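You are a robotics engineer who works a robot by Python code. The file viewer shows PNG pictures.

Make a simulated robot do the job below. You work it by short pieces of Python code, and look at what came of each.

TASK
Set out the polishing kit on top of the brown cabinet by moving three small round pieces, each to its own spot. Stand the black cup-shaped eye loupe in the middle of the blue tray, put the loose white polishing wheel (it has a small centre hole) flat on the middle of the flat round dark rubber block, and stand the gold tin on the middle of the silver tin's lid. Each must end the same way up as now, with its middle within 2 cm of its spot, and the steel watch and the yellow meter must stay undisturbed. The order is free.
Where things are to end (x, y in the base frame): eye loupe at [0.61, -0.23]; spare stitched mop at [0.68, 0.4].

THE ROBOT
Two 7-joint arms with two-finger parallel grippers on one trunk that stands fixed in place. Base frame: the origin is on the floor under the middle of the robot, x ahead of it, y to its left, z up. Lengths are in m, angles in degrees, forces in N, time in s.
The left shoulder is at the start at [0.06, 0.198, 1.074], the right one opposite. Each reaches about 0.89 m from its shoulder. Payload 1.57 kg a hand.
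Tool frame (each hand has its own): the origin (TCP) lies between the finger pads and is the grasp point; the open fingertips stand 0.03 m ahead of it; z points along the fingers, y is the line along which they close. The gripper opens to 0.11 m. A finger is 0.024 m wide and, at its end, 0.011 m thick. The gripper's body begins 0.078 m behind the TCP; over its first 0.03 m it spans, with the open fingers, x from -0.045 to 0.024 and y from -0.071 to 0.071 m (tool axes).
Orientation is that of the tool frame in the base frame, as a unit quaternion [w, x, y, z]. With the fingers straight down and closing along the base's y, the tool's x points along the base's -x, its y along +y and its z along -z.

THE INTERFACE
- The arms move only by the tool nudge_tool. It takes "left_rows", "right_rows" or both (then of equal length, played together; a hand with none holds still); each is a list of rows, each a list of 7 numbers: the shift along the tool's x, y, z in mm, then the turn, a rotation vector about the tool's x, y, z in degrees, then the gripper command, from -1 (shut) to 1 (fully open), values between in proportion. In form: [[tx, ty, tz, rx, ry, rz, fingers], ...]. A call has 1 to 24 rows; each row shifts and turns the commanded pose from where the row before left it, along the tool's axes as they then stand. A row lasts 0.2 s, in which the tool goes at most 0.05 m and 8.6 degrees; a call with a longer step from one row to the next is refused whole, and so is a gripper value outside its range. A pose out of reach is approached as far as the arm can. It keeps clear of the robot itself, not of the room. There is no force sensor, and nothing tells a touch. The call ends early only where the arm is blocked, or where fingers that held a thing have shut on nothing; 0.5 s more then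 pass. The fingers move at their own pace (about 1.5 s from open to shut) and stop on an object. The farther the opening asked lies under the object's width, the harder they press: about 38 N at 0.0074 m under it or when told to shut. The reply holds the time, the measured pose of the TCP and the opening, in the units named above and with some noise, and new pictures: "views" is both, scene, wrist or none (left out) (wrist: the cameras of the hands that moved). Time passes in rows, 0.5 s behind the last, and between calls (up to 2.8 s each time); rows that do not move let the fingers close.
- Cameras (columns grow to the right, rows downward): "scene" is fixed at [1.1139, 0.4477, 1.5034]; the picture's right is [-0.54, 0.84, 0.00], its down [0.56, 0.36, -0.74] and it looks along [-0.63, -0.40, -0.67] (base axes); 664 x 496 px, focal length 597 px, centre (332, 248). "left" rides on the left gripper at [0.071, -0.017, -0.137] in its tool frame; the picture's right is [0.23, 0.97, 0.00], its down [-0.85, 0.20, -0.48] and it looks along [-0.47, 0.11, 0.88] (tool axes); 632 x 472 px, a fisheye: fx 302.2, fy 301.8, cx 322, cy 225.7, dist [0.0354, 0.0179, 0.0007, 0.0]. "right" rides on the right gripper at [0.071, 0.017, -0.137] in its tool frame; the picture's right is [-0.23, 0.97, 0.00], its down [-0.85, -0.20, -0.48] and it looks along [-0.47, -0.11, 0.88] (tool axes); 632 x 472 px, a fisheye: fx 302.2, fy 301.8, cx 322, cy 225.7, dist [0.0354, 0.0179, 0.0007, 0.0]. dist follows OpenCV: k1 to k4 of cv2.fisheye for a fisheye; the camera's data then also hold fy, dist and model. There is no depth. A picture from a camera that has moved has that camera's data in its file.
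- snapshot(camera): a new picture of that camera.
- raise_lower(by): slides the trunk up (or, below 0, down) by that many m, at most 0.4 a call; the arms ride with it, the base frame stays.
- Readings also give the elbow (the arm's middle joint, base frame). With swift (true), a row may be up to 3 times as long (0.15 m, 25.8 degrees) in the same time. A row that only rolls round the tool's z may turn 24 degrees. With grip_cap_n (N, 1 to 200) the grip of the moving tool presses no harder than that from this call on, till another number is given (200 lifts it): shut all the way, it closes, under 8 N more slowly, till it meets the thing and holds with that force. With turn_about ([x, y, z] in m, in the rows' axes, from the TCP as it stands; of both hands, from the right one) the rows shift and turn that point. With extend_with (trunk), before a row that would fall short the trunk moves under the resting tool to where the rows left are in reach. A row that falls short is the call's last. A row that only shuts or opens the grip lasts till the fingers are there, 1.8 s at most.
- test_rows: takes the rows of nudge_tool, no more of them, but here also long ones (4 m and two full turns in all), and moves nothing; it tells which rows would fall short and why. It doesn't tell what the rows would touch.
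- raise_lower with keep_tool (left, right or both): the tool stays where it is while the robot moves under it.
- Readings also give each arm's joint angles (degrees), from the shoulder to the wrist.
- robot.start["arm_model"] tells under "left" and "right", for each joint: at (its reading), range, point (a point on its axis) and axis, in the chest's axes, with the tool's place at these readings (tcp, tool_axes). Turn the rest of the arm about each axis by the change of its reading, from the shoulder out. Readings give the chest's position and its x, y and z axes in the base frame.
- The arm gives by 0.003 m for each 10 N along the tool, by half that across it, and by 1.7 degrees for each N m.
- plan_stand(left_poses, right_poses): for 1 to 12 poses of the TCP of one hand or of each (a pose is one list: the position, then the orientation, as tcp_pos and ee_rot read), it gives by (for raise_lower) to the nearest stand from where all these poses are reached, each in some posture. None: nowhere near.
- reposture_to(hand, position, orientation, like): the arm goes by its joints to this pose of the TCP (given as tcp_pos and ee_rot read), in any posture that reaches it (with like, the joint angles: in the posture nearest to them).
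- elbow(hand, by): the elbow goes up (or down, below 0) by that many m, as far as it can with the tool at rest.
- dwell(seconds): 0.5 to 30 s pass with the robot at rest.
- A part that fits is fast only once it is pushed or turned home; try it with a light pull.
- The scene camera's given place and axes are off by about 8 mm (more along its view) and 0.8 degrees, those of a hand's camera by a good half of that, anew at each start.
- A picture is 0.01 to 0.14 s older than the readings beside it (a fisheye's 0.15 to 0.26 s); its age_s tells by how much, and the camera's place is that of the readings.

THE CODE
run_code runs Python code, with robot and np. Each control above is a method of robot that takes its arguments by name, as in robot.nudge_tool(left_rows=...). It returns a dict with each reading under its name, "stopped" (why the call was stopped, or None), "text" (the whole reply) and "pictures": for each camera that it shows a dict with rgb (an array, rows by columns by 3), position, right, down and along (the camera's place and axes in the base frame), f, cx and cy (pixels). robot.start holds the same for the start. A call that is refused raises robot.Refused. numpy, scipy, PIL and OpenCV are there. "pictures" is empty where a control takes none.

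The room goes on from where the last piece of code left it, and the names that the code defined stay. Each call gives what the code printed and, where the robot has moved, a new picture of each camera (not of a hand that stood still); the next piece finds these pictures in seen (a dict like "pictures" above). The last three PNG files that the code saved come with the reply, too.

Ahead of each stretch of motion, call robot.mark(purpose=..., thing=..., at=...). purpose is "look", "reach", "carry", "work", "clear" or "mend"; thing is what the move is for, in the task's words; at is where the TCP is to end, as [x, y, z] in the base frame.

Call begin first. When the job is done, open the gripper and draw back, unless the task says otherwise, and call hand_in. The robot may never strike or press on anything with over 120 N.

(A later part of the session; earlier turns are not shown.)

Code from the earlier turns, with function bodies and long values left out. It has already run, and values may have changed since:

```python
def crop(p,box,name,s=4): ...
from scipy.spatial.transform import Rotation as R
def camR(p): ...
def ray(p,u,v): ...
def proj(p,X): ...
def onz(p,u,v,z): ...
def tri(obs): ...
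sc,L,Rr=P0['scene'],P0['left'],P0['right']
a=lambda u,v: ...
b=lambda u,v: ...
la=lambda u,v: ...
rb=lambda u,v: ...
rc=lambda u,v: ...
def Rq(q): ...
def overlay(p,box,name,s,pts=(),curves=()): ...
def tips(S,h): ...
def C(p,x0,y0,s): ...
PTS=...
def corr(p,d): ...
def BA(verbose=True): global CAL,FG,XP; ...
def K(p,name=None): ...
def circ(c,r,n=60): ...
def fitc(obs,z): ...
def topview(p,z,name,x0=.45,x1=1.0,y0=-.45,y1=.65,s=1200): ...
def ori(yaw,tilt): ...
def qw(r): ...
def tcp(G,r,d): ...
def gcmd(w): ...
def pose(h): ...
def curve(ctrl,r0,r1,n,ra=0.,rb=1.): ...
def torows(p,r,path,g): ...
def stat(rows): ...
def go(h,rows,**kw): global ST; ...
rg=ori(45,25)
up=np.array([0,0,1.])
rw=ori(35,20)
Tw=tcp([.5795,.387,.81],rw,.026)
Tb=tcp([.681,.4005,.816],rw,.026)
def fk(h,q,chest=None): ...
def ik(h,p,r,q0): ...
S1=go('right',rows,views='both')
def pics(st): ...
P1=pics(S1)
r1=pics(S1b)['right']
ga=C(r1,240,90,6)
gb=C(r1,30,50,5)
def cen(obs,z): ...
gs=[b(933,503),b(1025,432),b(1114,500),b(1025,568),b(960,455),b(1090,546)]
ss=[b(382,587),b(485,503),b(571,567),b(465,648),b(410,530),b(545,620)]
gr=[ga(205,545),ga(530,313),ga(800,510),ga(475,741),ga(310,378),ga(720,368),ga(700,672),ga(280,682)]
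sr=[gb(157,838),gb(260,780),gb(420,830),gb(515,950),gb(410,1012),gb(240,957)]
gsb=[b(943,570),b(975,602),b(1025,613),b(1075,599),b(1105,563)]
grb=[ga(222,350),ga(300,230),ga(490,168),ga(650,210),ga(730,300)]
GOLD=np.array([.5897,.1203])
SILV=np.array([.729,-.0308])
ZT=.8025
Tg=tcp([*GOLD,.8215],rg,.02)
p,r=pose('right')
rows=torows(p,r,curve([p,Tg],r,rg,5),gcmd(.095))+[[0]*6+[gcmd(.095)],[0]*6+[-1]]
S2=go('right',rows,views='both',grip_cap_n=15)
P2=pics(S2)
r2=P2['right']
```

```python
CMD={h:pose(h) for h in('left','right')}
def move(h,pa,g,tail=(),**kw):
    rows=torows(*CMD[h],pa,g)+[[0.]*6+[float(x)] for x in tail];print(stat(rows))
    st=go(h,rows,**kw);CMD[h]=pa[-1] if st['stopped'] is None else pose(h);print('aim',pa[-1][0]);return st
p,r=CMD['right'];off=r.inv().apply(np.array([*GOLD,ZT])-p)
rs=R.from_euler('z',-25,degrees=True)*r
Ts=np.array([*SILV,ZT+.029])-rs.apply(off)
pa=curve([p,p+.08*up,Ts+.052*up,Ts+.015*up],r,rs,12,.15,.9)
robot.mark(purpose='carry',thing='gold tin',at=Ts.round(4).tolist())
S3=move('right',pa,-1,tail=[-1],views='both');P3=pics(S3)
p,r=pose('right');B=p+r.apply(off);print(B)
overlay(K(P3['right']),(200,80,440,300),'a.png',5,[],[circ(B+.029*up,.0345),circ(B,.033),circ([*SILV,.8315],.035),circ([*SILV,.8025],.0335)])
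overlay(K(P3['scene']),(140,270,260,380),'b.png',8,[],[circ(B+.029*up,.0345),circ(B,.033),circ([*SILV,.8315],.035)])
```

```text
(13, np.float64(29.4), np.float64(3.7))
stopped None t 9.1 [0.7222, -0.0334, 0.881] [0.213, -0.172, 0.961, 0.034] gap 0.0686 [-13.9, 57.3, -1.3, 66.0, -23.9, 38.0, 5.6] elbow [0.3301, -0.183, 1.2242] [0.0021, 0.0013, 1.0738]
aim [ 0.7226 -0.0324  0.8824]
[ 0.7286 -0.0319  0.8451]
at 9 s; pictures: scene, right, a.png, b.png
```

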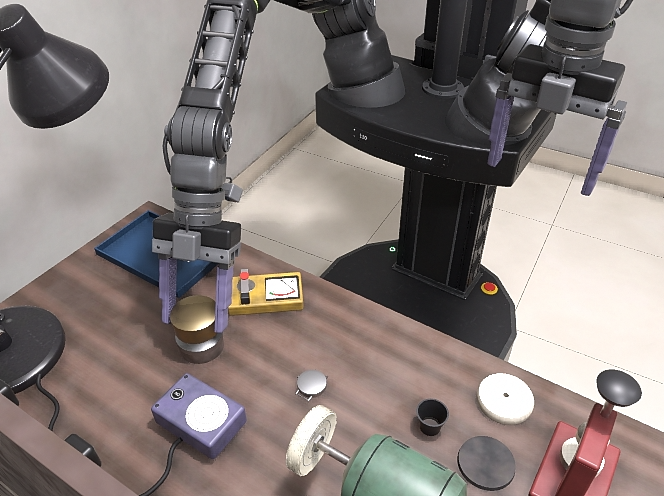

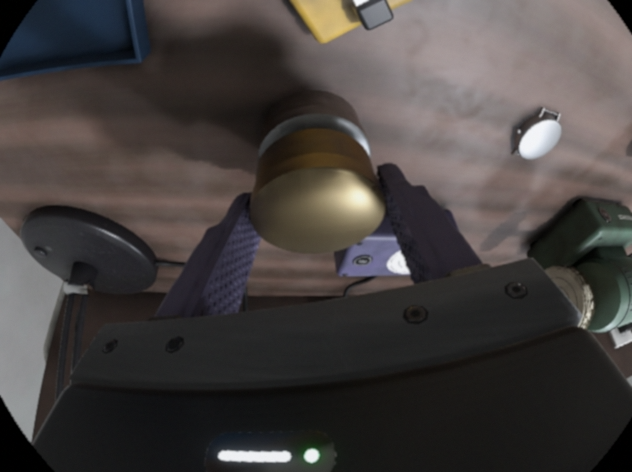

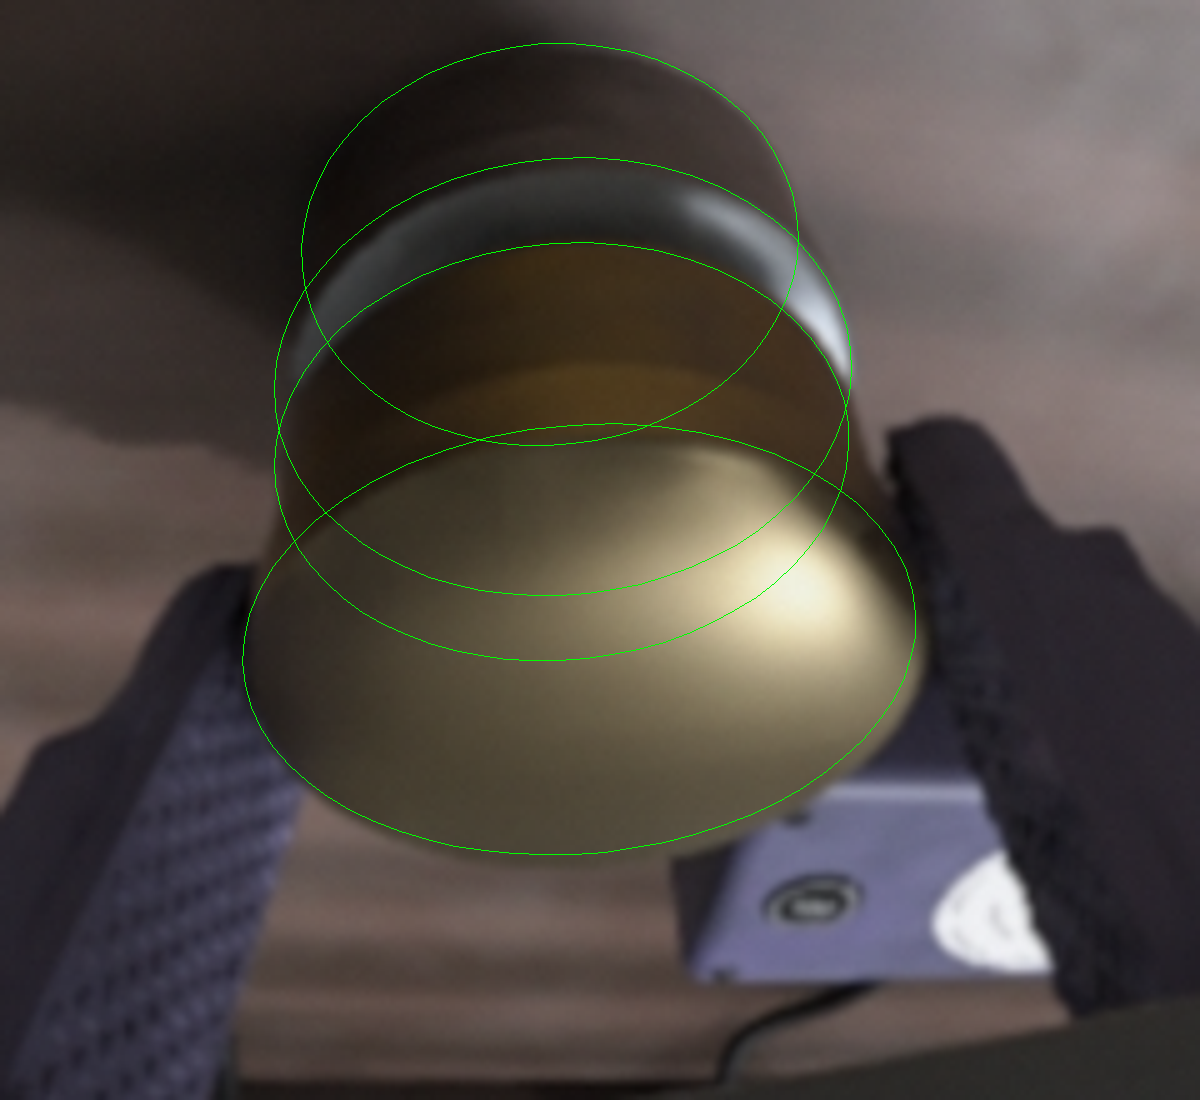

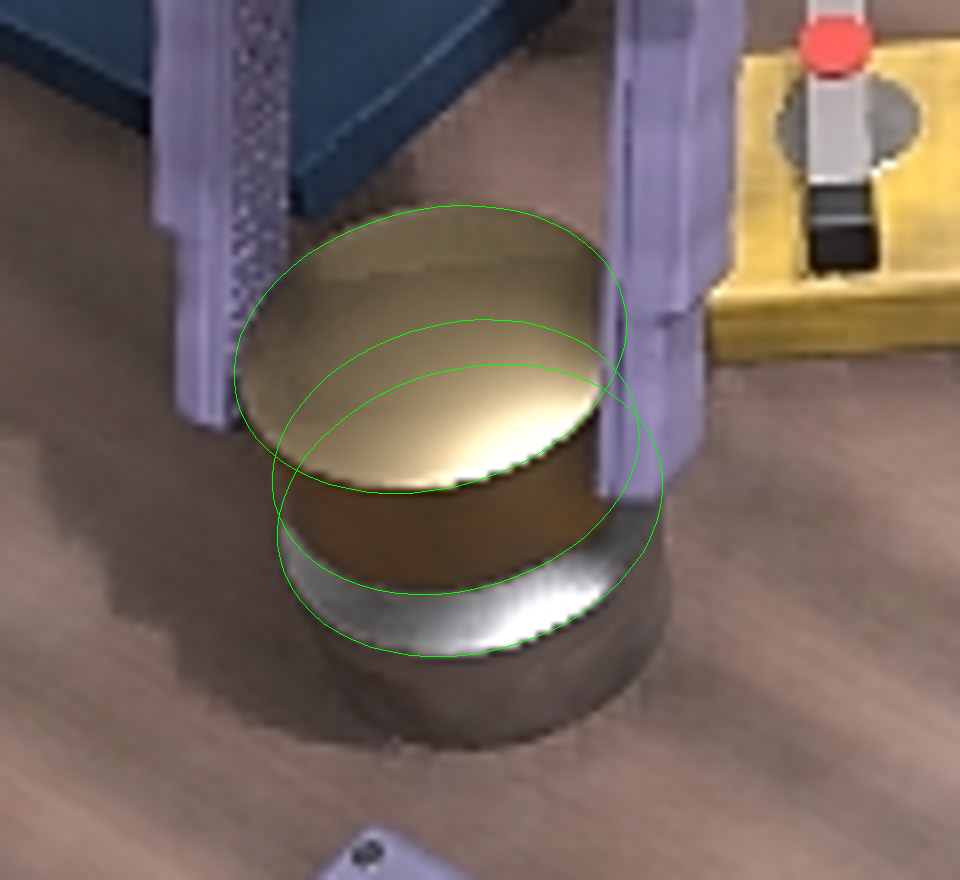

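```python
p,r=CMD['right'];Ts2=Ts+[.0003,.0005,.001]
park=np.array([.34,-.44,1.03]);rp=ori(-25,8)
pa1=curve([p,Ts2],r,r,3);pa2=curve([Ts2,Ts2+[-.04,-.015,.10],[.48,-.2,1.0],park],r,rp,16,.12,1)
print(robot.test_rows(right_rows=torows(p,r,pa1+pa2,1))['text'],stat(torows(p,r,pa1+pa2,1)))
robot.mark(purpose='carry',thing='gold tin',at=Ts2.round(4).tolist())
S4=move('right',pa1,-1)
if S4['stopped'] is None:
    robot.mark(purpose='clear',thing='gold tin',at=park.tolist())
    S5=move('right',[(Ts2,r)]+pa2,gcmd(.095),views='scene')
```

```text
every row is in reach (19, np.float64(47.6), np.float64(4.2))
(3, np.float64(8.2), np.float64(0.0))
stopped None t 10.0 [0.7231, -0.0336, 0.8701] [0.217, -0.171, 0.961, 0.034] gap 0.0686 [-13.8, 58.1, -1.6, 66.4, -24.1, 36.5, 5.9] elbow [0.3341, -0.184, 1.2227] [0.0018, 0.0013, 1.0738]
aim [ 0.7229 -0.0319  0.8684]
(17, np.float64(47.6), np.float64(4.2))
stopped None t 15.0 [0.3387, -0.4405, 1.0265] [0.067, 0.217, 0.974, -0.012] gap 0.0947 [-2.0, -17.5, -26.8, 119.2, -28.8, 62.2, 9.3] elbow [-0.0038, -0.3203, 1.3537] [0.0009, -0.0011, 1.0739]
aim [ 0.34 -0.44  1.03]
at 15 s; pictures: scene, right
```

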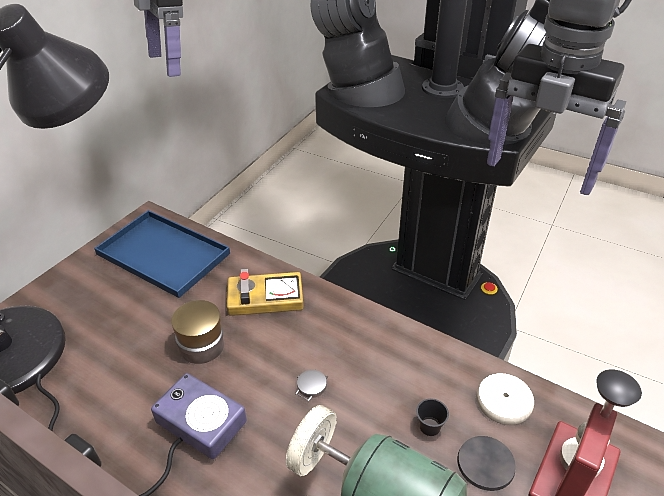

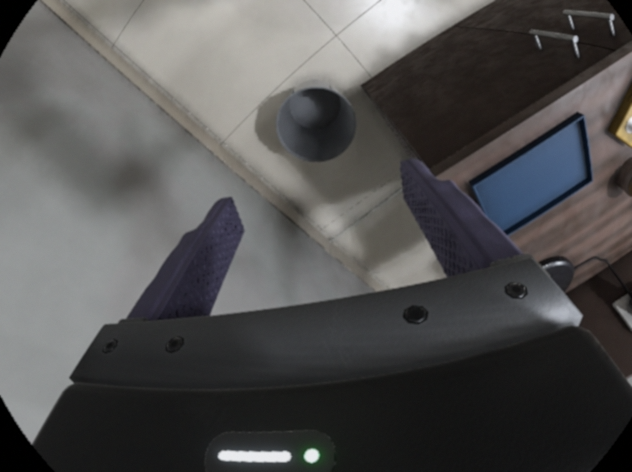

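```python
s5=dict(seen['scene'],name='scene')
overlay(K(s5),(140,270,260,380),'b.png',8,[],[circ([*SILV,.8615],.0345),circ([*SILV,.8025],.0335)])
LOUPE=np.array([.669,.3178]);TRAY=np.array([.6088,-.2305])
rl=ori(10,25);rt=ori(-38,25)
Tl=tcp([*LOUPE,.832],rl,.014);Tt=tcp([*TRAY,.835],rt,.014)
pre=Tl-rl.apply([0,0,.055])
path=[(pre,rl),(Tl,rl),(Tl+.1*up-[.04,0,0],rl),(Tt+.1*up,rt),(Tt,rt),(Tt+.1*up,rt),(Tw+.1*up,rw),(Tw,rw),(Tw+.04*up,rw),(Tb+.04*up,rw),(Tb,rw)]
t=robot.test_rows(left_rows=torows(*pose('left'),path,1))['text'];print(t,pose('left')[0],CMD['left'][0])
if t.startswith('every'):
    p,r=CMD['left']
    robot.mark(purpose='reach',thing='eye loupe',at=Tl.round(4).tolist())
    S6=move('left',curve([p,pre-rl.apply([0,0,.08]),pre],r,rl,11,0,.95),gcmd(.07),tail=[gcmd(.07)],views='both');P6=pics(S6)
    overlay(K(P6['left']),(230,20,530,280),'a.png',4,tips(S6,'left')+[XP['hole']],[circ([*LOUPE,.833],.0214),circ([*LOUPE,ZT],.0138),circ(XP['block'],.0353)])
```

```text
every row is in reach [0.4269 0.3261 1.096 ] [0.4274 0.3277 1.0946]
(12, np.float64(36.9), np.float64(3.6))
stopped None t 18.2 [0.6399, 0.3123, 0.8967] [0.215, -0.084, 0.973, 0.019] gap 0.0699 [5.0, 31.7, -5.2, 94.7, -33.7, 28.6, 23.1] elbow [0.2514, 0.3015, 1.2957] [0.0014, -0.0012, 1.0739]
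aim [0.6403 0.3127 0.8945]
at 18 s; pictures: scene, left, b.png, a.png
```

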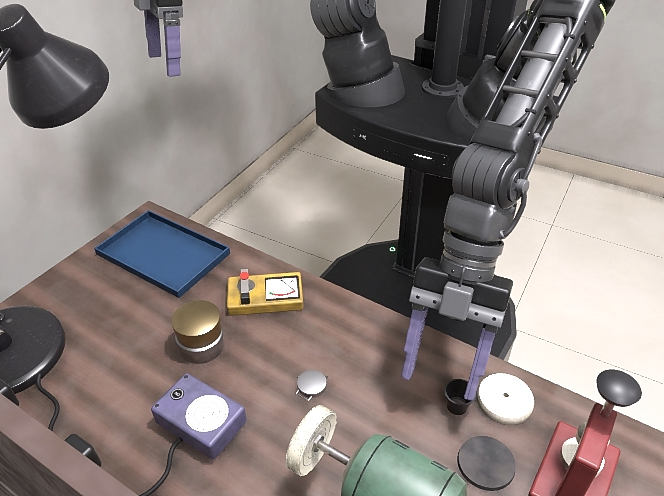

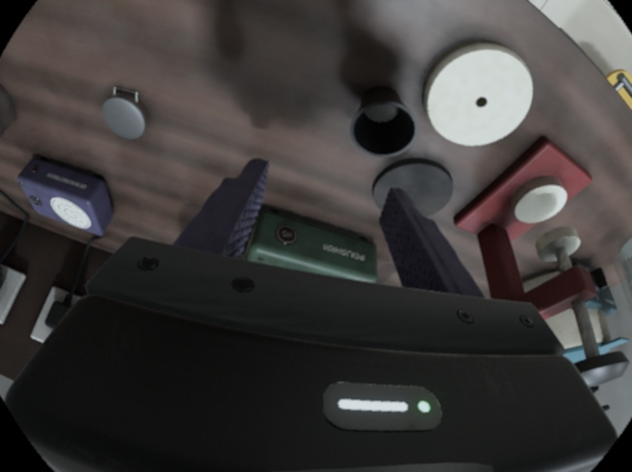

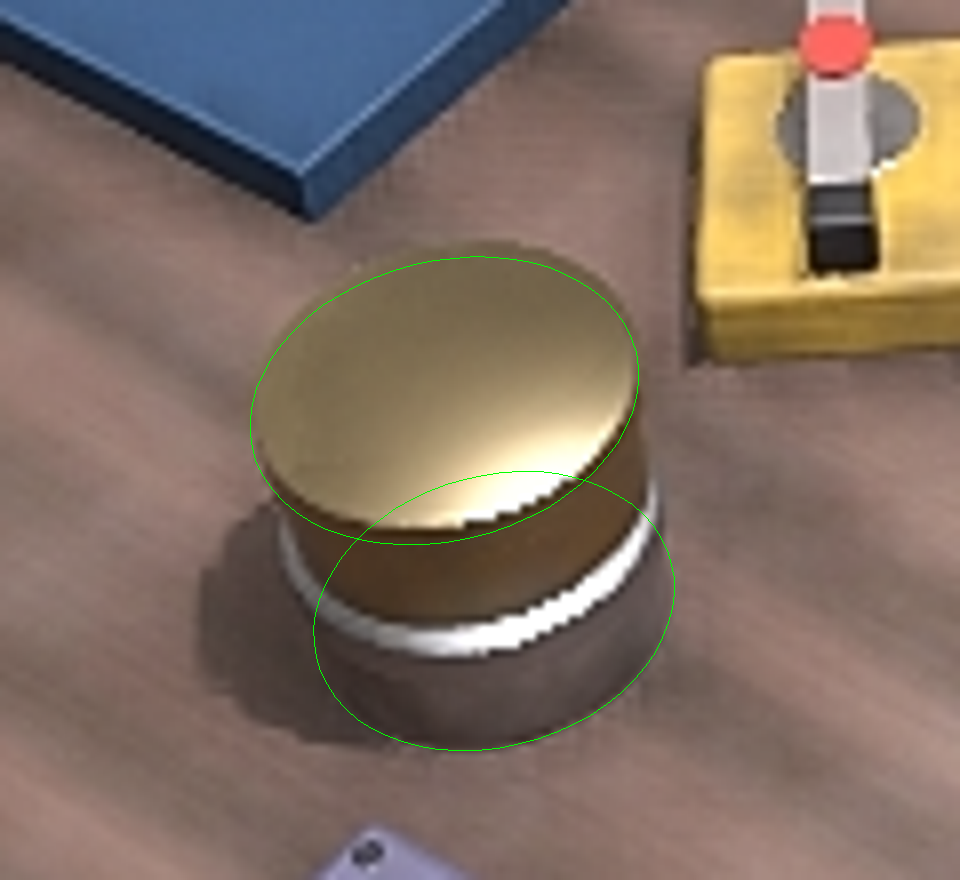

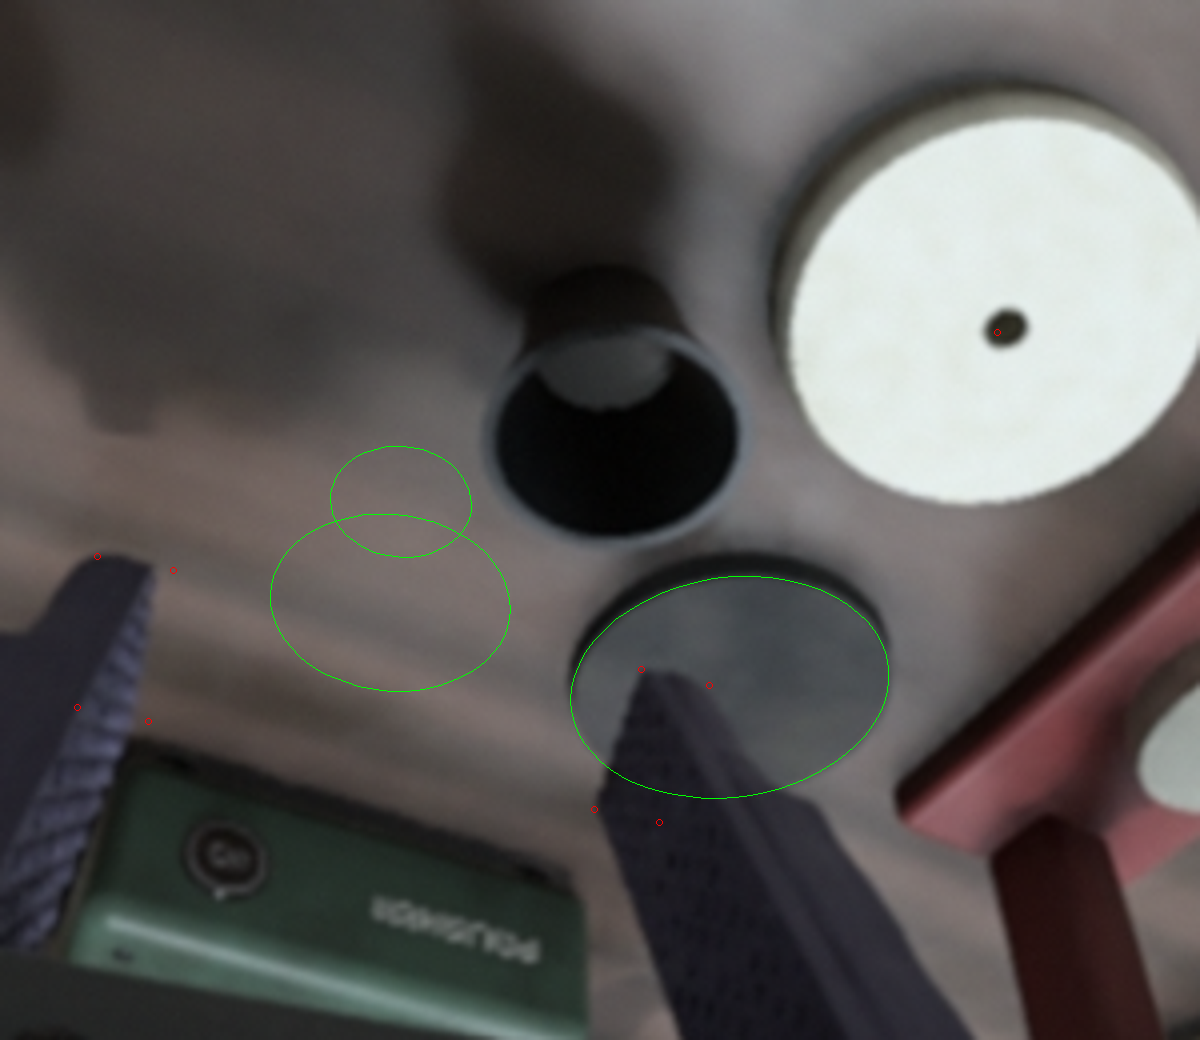

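```python
l7=pics(robot.snapshot(camera='left'))['left'];s7=pics(robot.snapshot(camera='scene'))['scene']
l6=P6['left'];h=C(l6,230,20,4)
lr=[h(484,440),h(620,325),h(752,432),h(612,550),h(525,357),h(715,357),h(710,517),h(520,517)]
for z in(.831,.833,.835):print(z,fitc(lr,z))
print('bot',fitc([h(528,305),h(560,274),h(605,262),h(650,275),h(675,305)],ZT))
print('hole',tri([(K(p),u,v) for p,u,v in[a(630,274),h(1005,328)]]))
wr=[h(790,330),h(860,192),h(1030,117),h(1160,165),h(970,505),h(840,455),h(1130,455)]
print('wheel top',fitc(wr,.817))
print('wheel side',fitc([h(778,310),h(850,160),h(1010,88),h(1150,137)],.808))
c,_=fitc(lr,.833);L2=c[:2]
overlay(K(l7),(300,20,560,240),'a.png',4,[],[circ([*L2,.833],.0214),circ([*L2,ZT],.0138)])
overlay(K(s7),(400,350,550,496),'b.png',7,[],[circ([*L2,.833],.0214),circ([*L2,ZT],.0138)])
crop(l7,(440,120,632,420),'c.png',4)
print(l7['position'],l6['position'])
```

```text
0.831 (array([0.6215, 0.3372, 0.0216]), np.float64(0.0003))
0.833 (array([0.6203, 0.3364, 0.0213]), np.float64(0.0003))
0.835 (array([0.6192, 0.3356, 0.021 ]), np.float64(0.0003))
bot (array([0.6182, 0.3344, 0.0138]), np.float64(0.0002))
hole (array([0.5779, 0.3872, 0.8163]), [0.0005, 0.0005])
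wheel top (array([0.5775, 0.3885, 0.0369]), np.float64(0.0007))
wheel side (array([0.5772, 0.389 , 0.0382]), np.float64(0.0002))
[0.5218 0.2747 0.9904] [0.5218 0.2747 0.9904]
at 18 s; pictures: a.png, b.png, c.png
```

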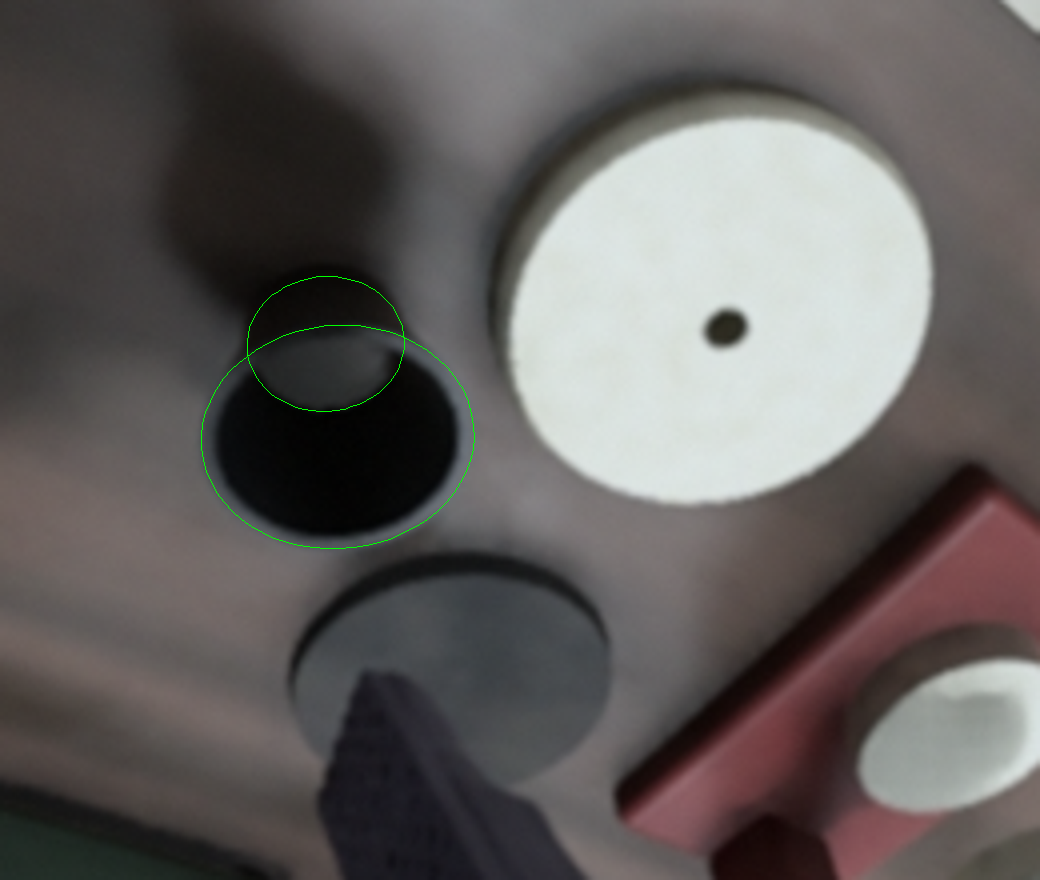

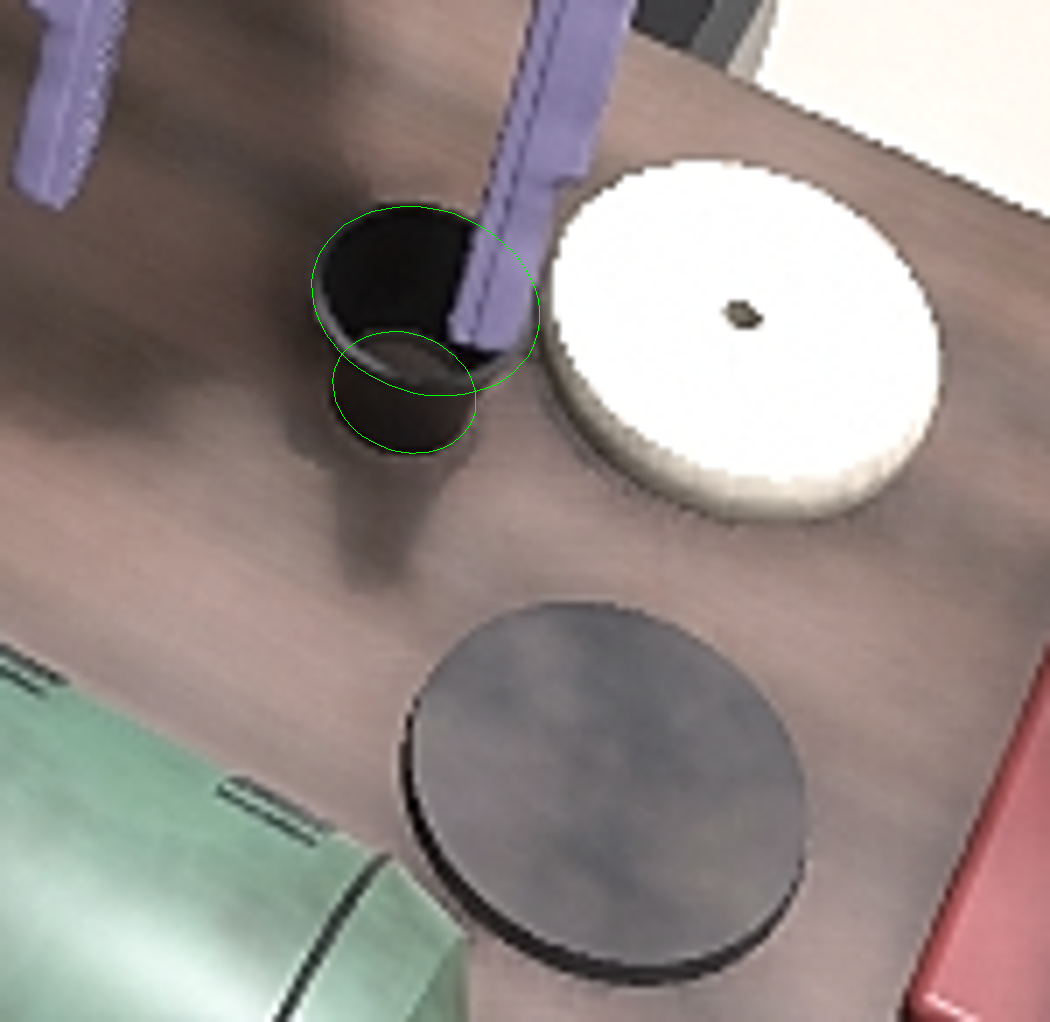

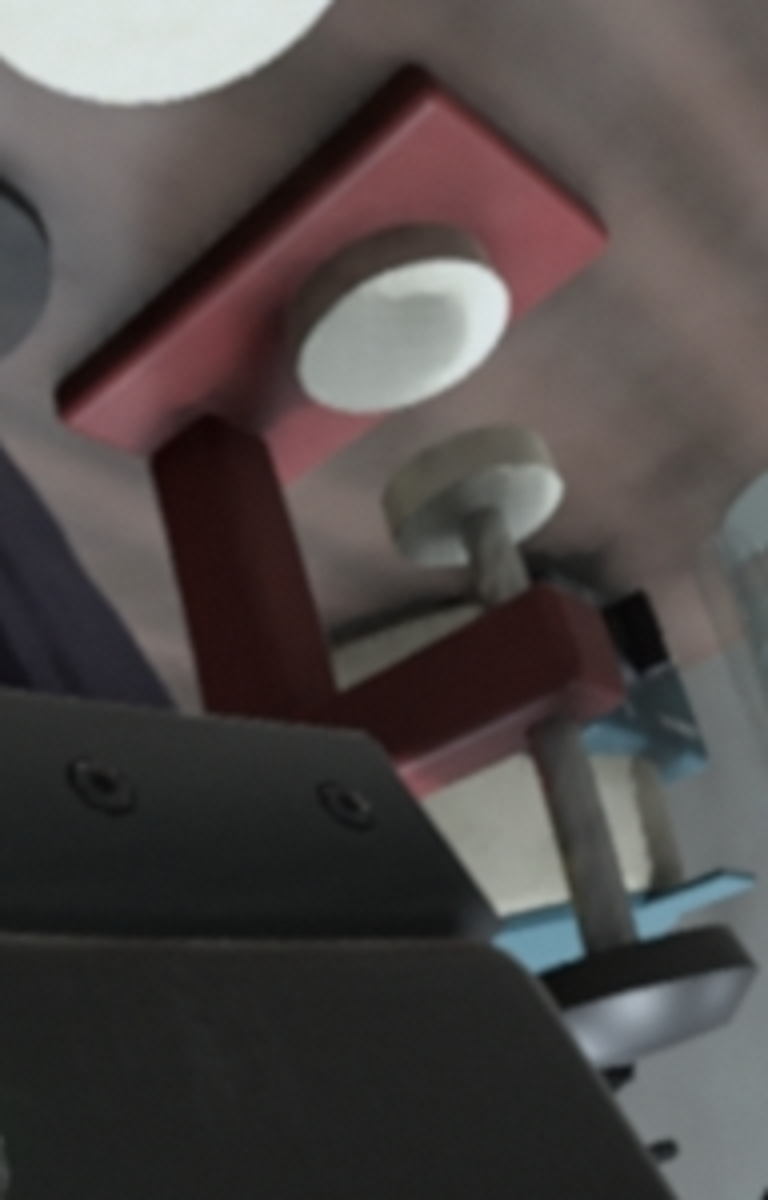

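```python
LOUPE=np.array([.6192,.3355]);rl=ori(-22,25)
Tl=tcp([*LOUPE,.832],rl,.014);p,r=CMD['left']
pa=curve([p,Tl+[0,0,.052],Tl+.032*up],r,rl,7)
print(robot.test_rows(left_rows=torows(p,r,pa+[(Tl,rl),(Tl+.1*up,rl),(Tt+.1*up,rt),(Tt,rt)],1))['text'])
robot.mark(purpose='reach',thing='eye loupe',at=Tl.round(4).tolist())
S7=move('left',pa,gcmd(.07),tail=[gcmd(.07)],views='both');P7=pics(S7)
overlay(K(P7['left']),(200,40,480,280),'a.png',4,tips(S7,'left')+[XP['hole']],[circ([*LOUPE,.833],.0214),circ([*LOUPE,ZT],.0138),circ(XP['block'],.0353)])
```

```text
every row is in reach
(8, np.float64(11.4), np.float64(8.0))
stopped None t 19.9 [0.6135, 0.3371, 0.8785] [0.212, 0.189, 0.958, -0.04] gap 0.0699 [33.2, 31.7, 18.4, 94.3, -21.3, 31.5, -30.0] elbow [0.2274, 0.3737, 1.2714] [0.0014, -0.0008, 1.0739]
aim [0.6137 0.3377 0.8767]
at 20 s; pictures: scene, left, a.png
```

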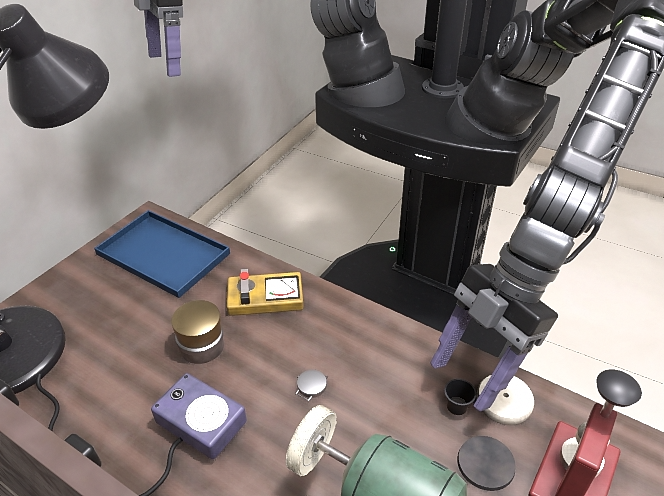

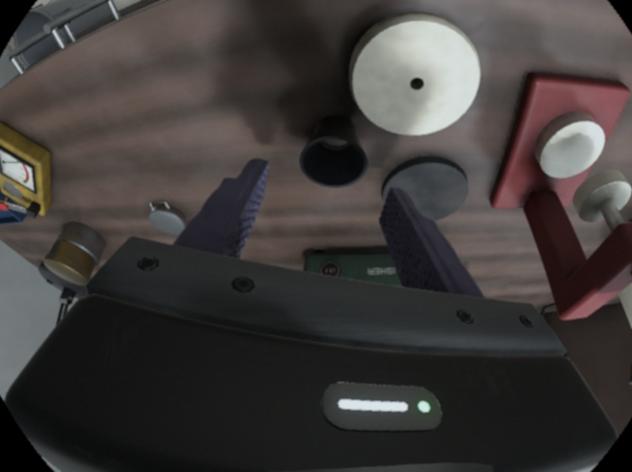

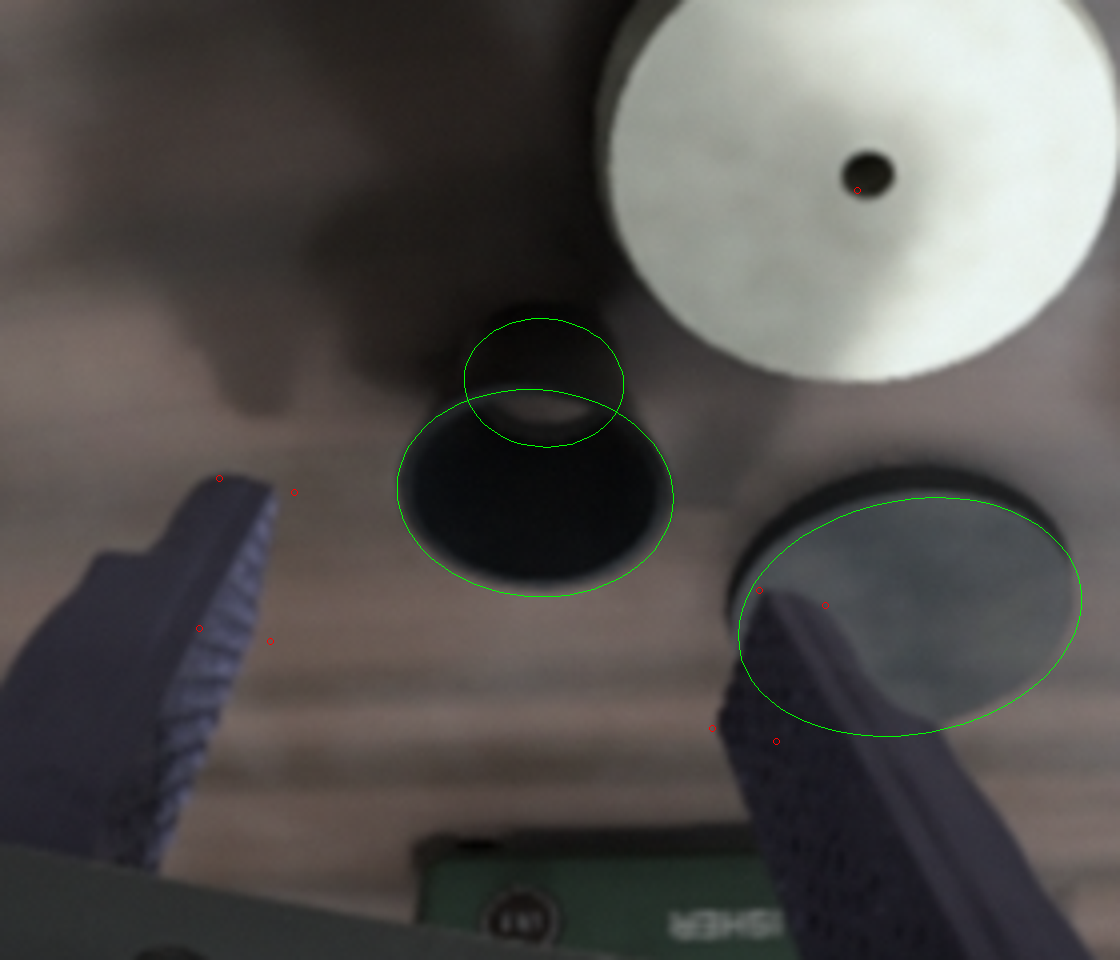

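```python
p,r=CMD['left'];Tl2=Tl+[0,.0005,-.0015]
robot.mark(purpose='reach',thing='eye loupe',at=Tl2.round(4).tolist())
S8=move('left',curve([p,Tl2],r,r,4),gcmd(.07),tail=[-1],views='both',grip_cap_n=10);P8=pics(S8)
overlay(K(P8['left']),(220,100,440,290),'a.png',5,tips(S8,'left')+[XP['hole']],[circ([*LOUPE,.833],.0214),circ([*LOUPE,ZT],.0138),circ(XP['block'],.0353)])
overlay(K(P8['scene']),(410,340,540,440),'b.png',8,[],[circ([*LOUPE,.833],.0214),circ([*LOUPE,ZT],.0138)])
```

```text
(5, np.float64(13.4), np.float64(0.0))
stopped None t 23.6 [0.6129, 0.3375, 0.8465] [0.212, 0.187, 0.958, -0.04] gap 0.0408 [33.3, 35.2, 17.0, 94.5, -22.2, 27.8, -30.1] elbow [0.2368, 0.3731, 1.2566] [0.0014, -0.0009, 1.0738]
aim [0.6137 0.3382 0.8432]
at 24 s; pictures: scene, left, a.png, b.png
```

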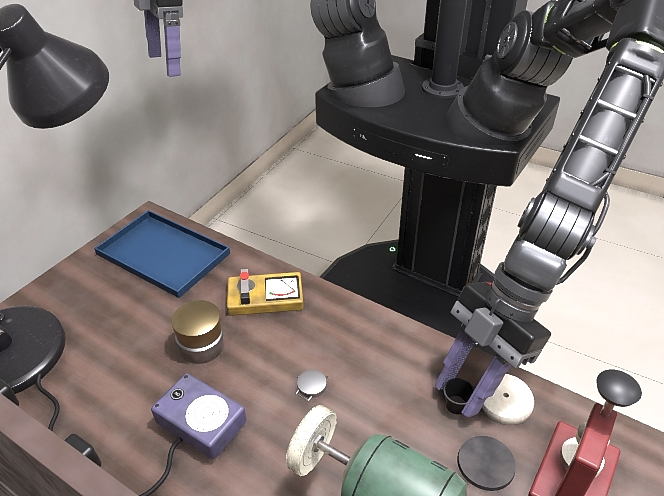

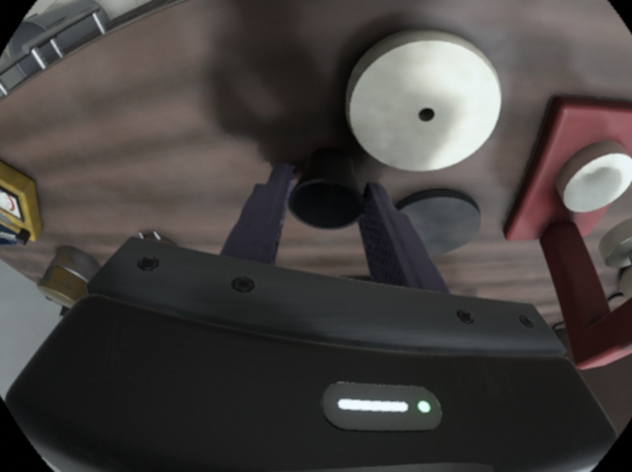

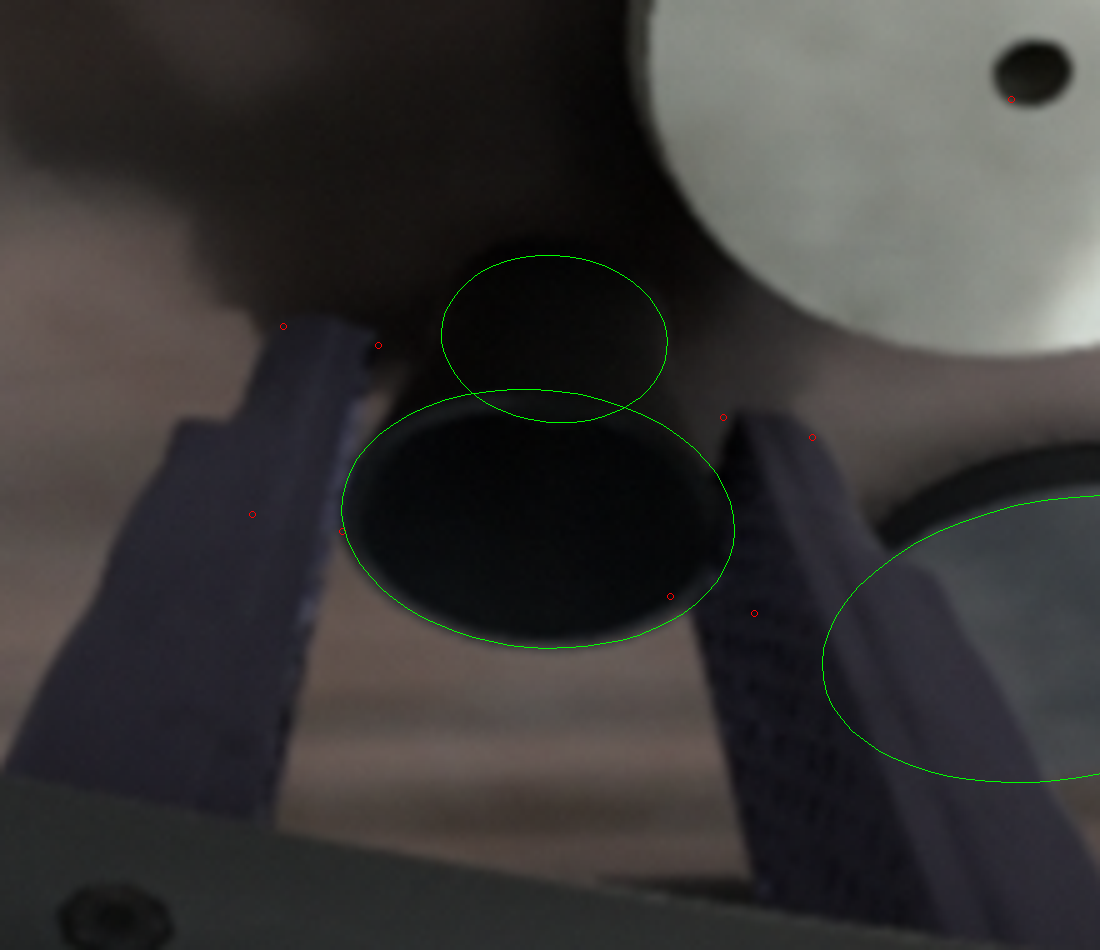

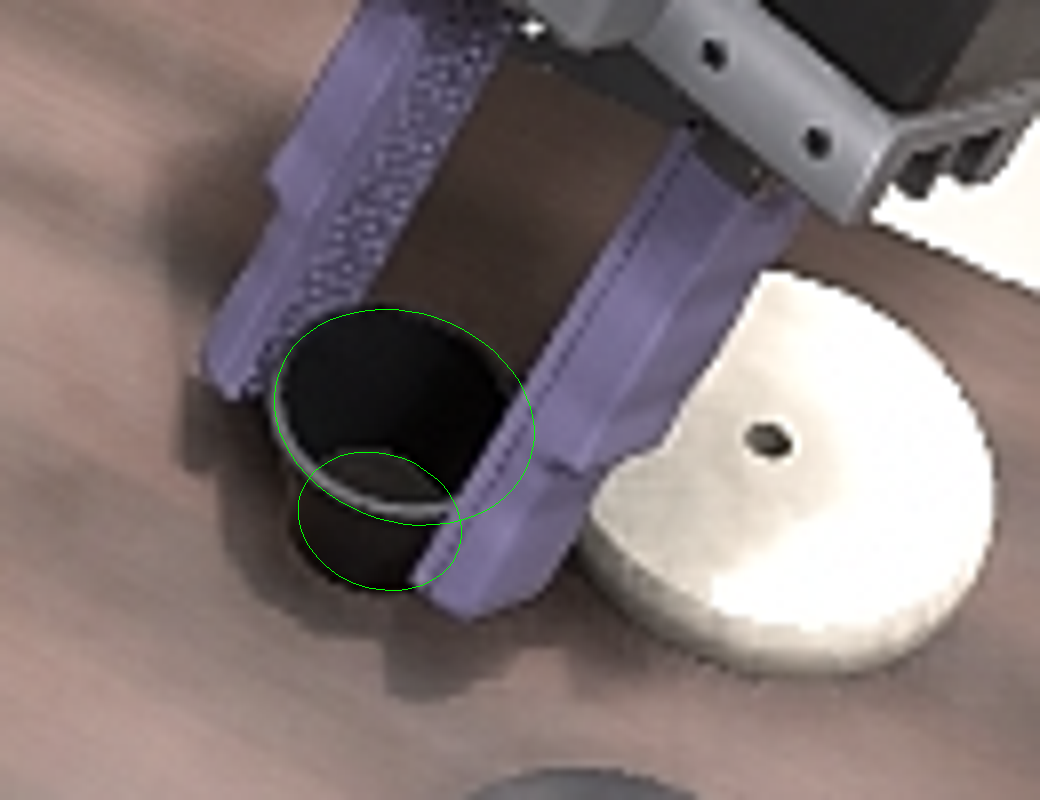

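```python
pm,rm_=pose('left');off=rm_.inv().apply(np.array([.6185,.3352,ZT])-pm)
p,r=CMD['left']
Tt=np.array([*TRAY,ZT+.002])-rt.apply(off)
pa=curve([p,p+.115*up,(p+Tt)/2+[-.02,0,.11],Tt+.115*up,Tt+.02*up],r,rt,20,.12,.9)
print([tuple(x[0].round(3).tolist()) for x in pa])
t=robot.test_rows(left_rows=torows(p,r,pa,-1))['text'];print(t,stat(torows(p,r,pa,-1)))
if t.startswith('every'):
    robot.mark(purpose='carry',thing='eye loupe',at=Tt.round(4).tolist())
    S9=move('left',pa,-1,tail=[-1],views='both');P9=pics(S9)
    p,r=pose('left');B=p+r.apply(off);print(B)
    tr=np.array([XP['t1'],XP['t2'],XP['t2']+XP['t3']-XP['t1'],XP['t3']])
    overlay(K(P9['left']),(100,0,560,300),'a.png',3,tr,[circ(B+.0305*up,.0214),circ(B,.0138)])
    overlay(K(P9['scene']),(85,180,245,305),'b.png',7,tr,[circ(B+.0305*up,.0214),circ(B,.0138)])
```

```text
[(0.614, 0.338, 0.851), (0.613, 0.336, 0.872), (0.612, 0.324, 0.905), (0.61, 0.296, 0.934), (0.607, 0.26, 0.95), (0.603, 0.22, 0.956), (0.6, 0.18, 0.957), (0.597, 0.14, 0.957), (0.595, 0.1, 0.957), (0.594, 0.06, 0.957), (0.594, 0.02, 0.958), (0.594, -0.02, 0.958), (0.595, -0.06, 0.959), (0.597, -0.101, 0.96), (0.599, -0.141, 0.957), (0.602, -0.179, 0.945), (0.603, -0.211, 0.921), (0.604, -0.224, 0.892), (0.604, -0.227, 0.874), (0.604, -0.227, 0.868)]
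every row is in reach (20, np.float64(40.2), np.float64(1.2))
(21, np.float64(40.2), np.float64(1.2))
stopped None t 28.6 [0.6039, -0.2266, 0.8694] [0.205, 0.317, 0.924, -0.071] gap 0.0408 [-28.6, 68.3, 14.8, 63.7, -43.3, 41.7, 22.5] elbow [0.3161, 0.083, 1.2013] [0.0016, -0.001, 1.0729]
aim [ 0.6041 -0.2266  0.8685]
[ 0.6086 -0.2305  0.8254]
at 29 s; pictures: scene, left, a.png, b.png
```

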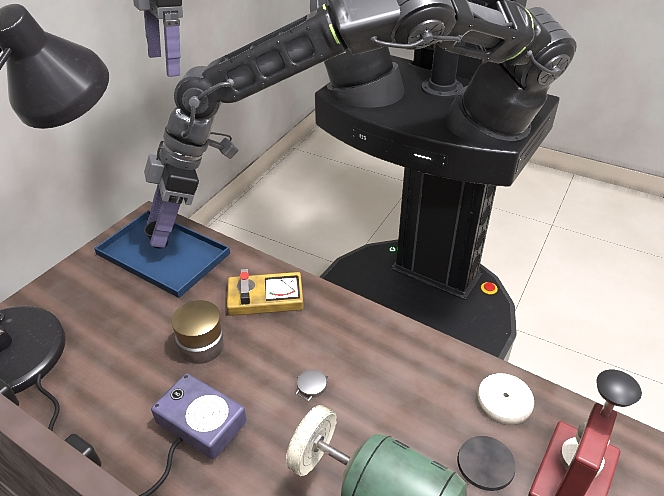

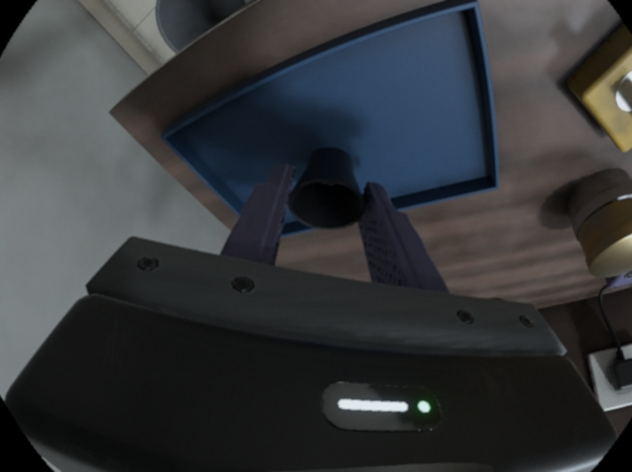

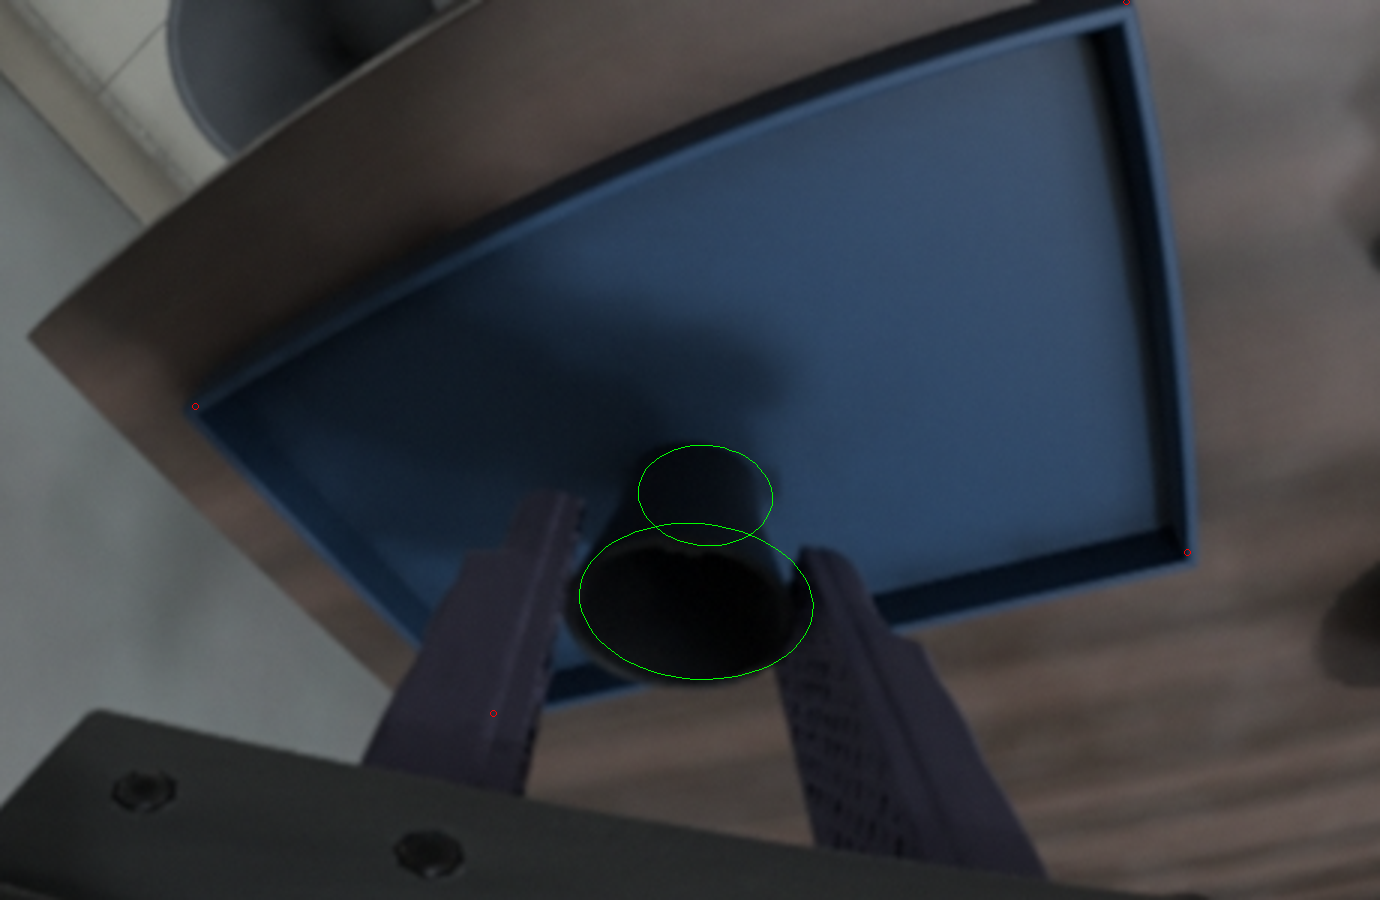

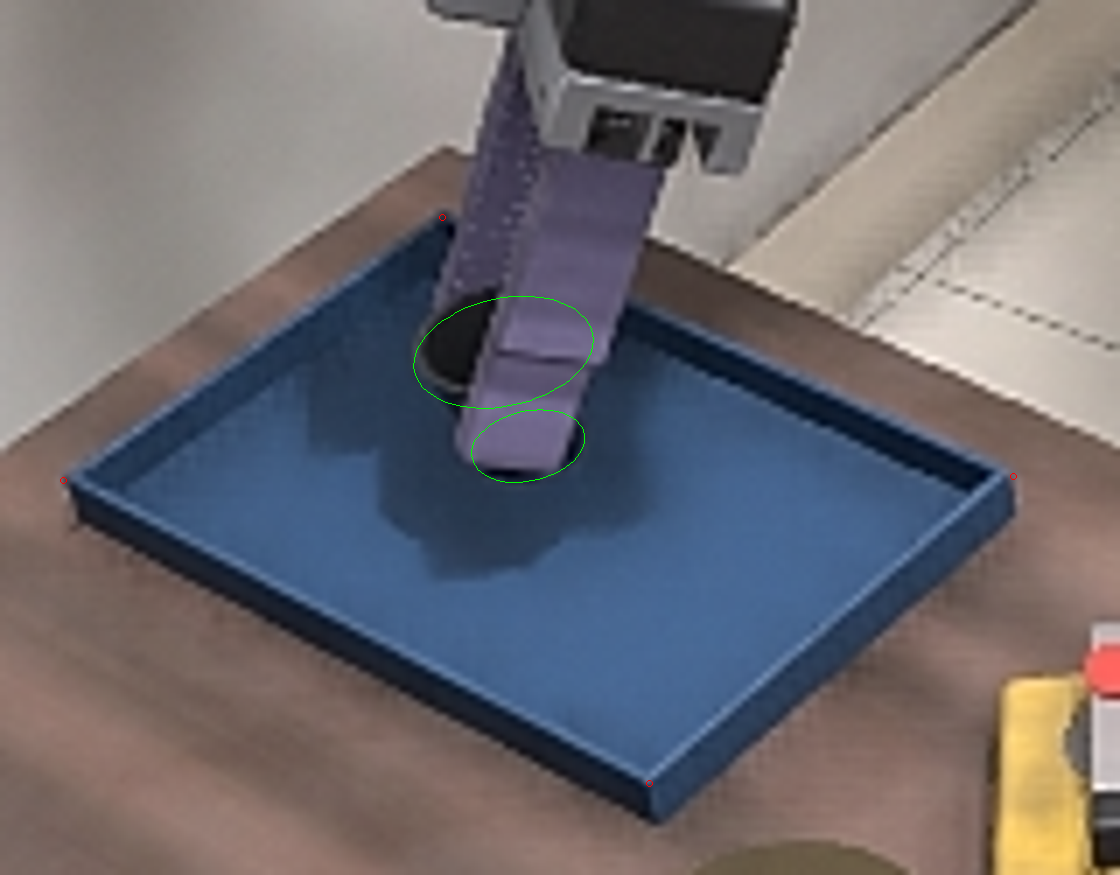

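```python
h=C(K(P9['left']),100,0,3);s_=C(K(P9['scene']),85,180,7)
print('floor',tri([h(1083,38),s_(968,495)]))
print('t1',tri([h(1136,5),s_(1014,474)]),'t2',tri([h(1198,565),s_(650,787)]),'t3',tri([h(184,410),s_(443,211)]),'cab',tri([h(27,337),s_(447,145)]))
WHEEL=np.array([.5778,.388]);BLOCK=np.array([.6803,.401])
rw=ori(30,12);rb_=ori(45,12)
Tw=tcp([*WHEEL,.8115],rw,.026);Tb=tcp([*BLOCK,.818],rb_,.026)
p,r=CMD['left'];Tt2=Tt+[.0005,0,-.0005]
pa1=curve([p,Tt2],r,r,4)
pa2=curve([Tt2,Tt2+[-.015,.01,.115],(Tt2+Tw)/2+[-.03,0,.115],Tw+[-.01,-.01,.125],Tw+.04*up],r,rw,20,.12,.95)
rows=torows(p,r,pa2+[(Tw,rw),(Tb+.03*up,rb_),(Tb,rb_)],1)
print(robot.test_rows(left_rows=rows)['text'],stat(torows(Tt2,r,pa2,1)))
```

```text
floor (array([ 0.5504, -0.1382,  0.8091]), [0.0014, 0.0014])
t1 (array([ 0.5443, -0.1292,  0.8156]), [0.0, 0.0]) t2 (array([ 0.6743, -0.1295,  0.8162]), [0.0005, 0.0005]) t3 (array([ 0.5432, -0.3307,  0.8157]), [0.0006, 0.0006]) cab (array([ 0.5077, -0.3705,  0.8   ]), [0.001, 0.001])
every row is in reach (20, np.float64(42.0), np.float64(4.9))
at 29 s; pictures: scene
```

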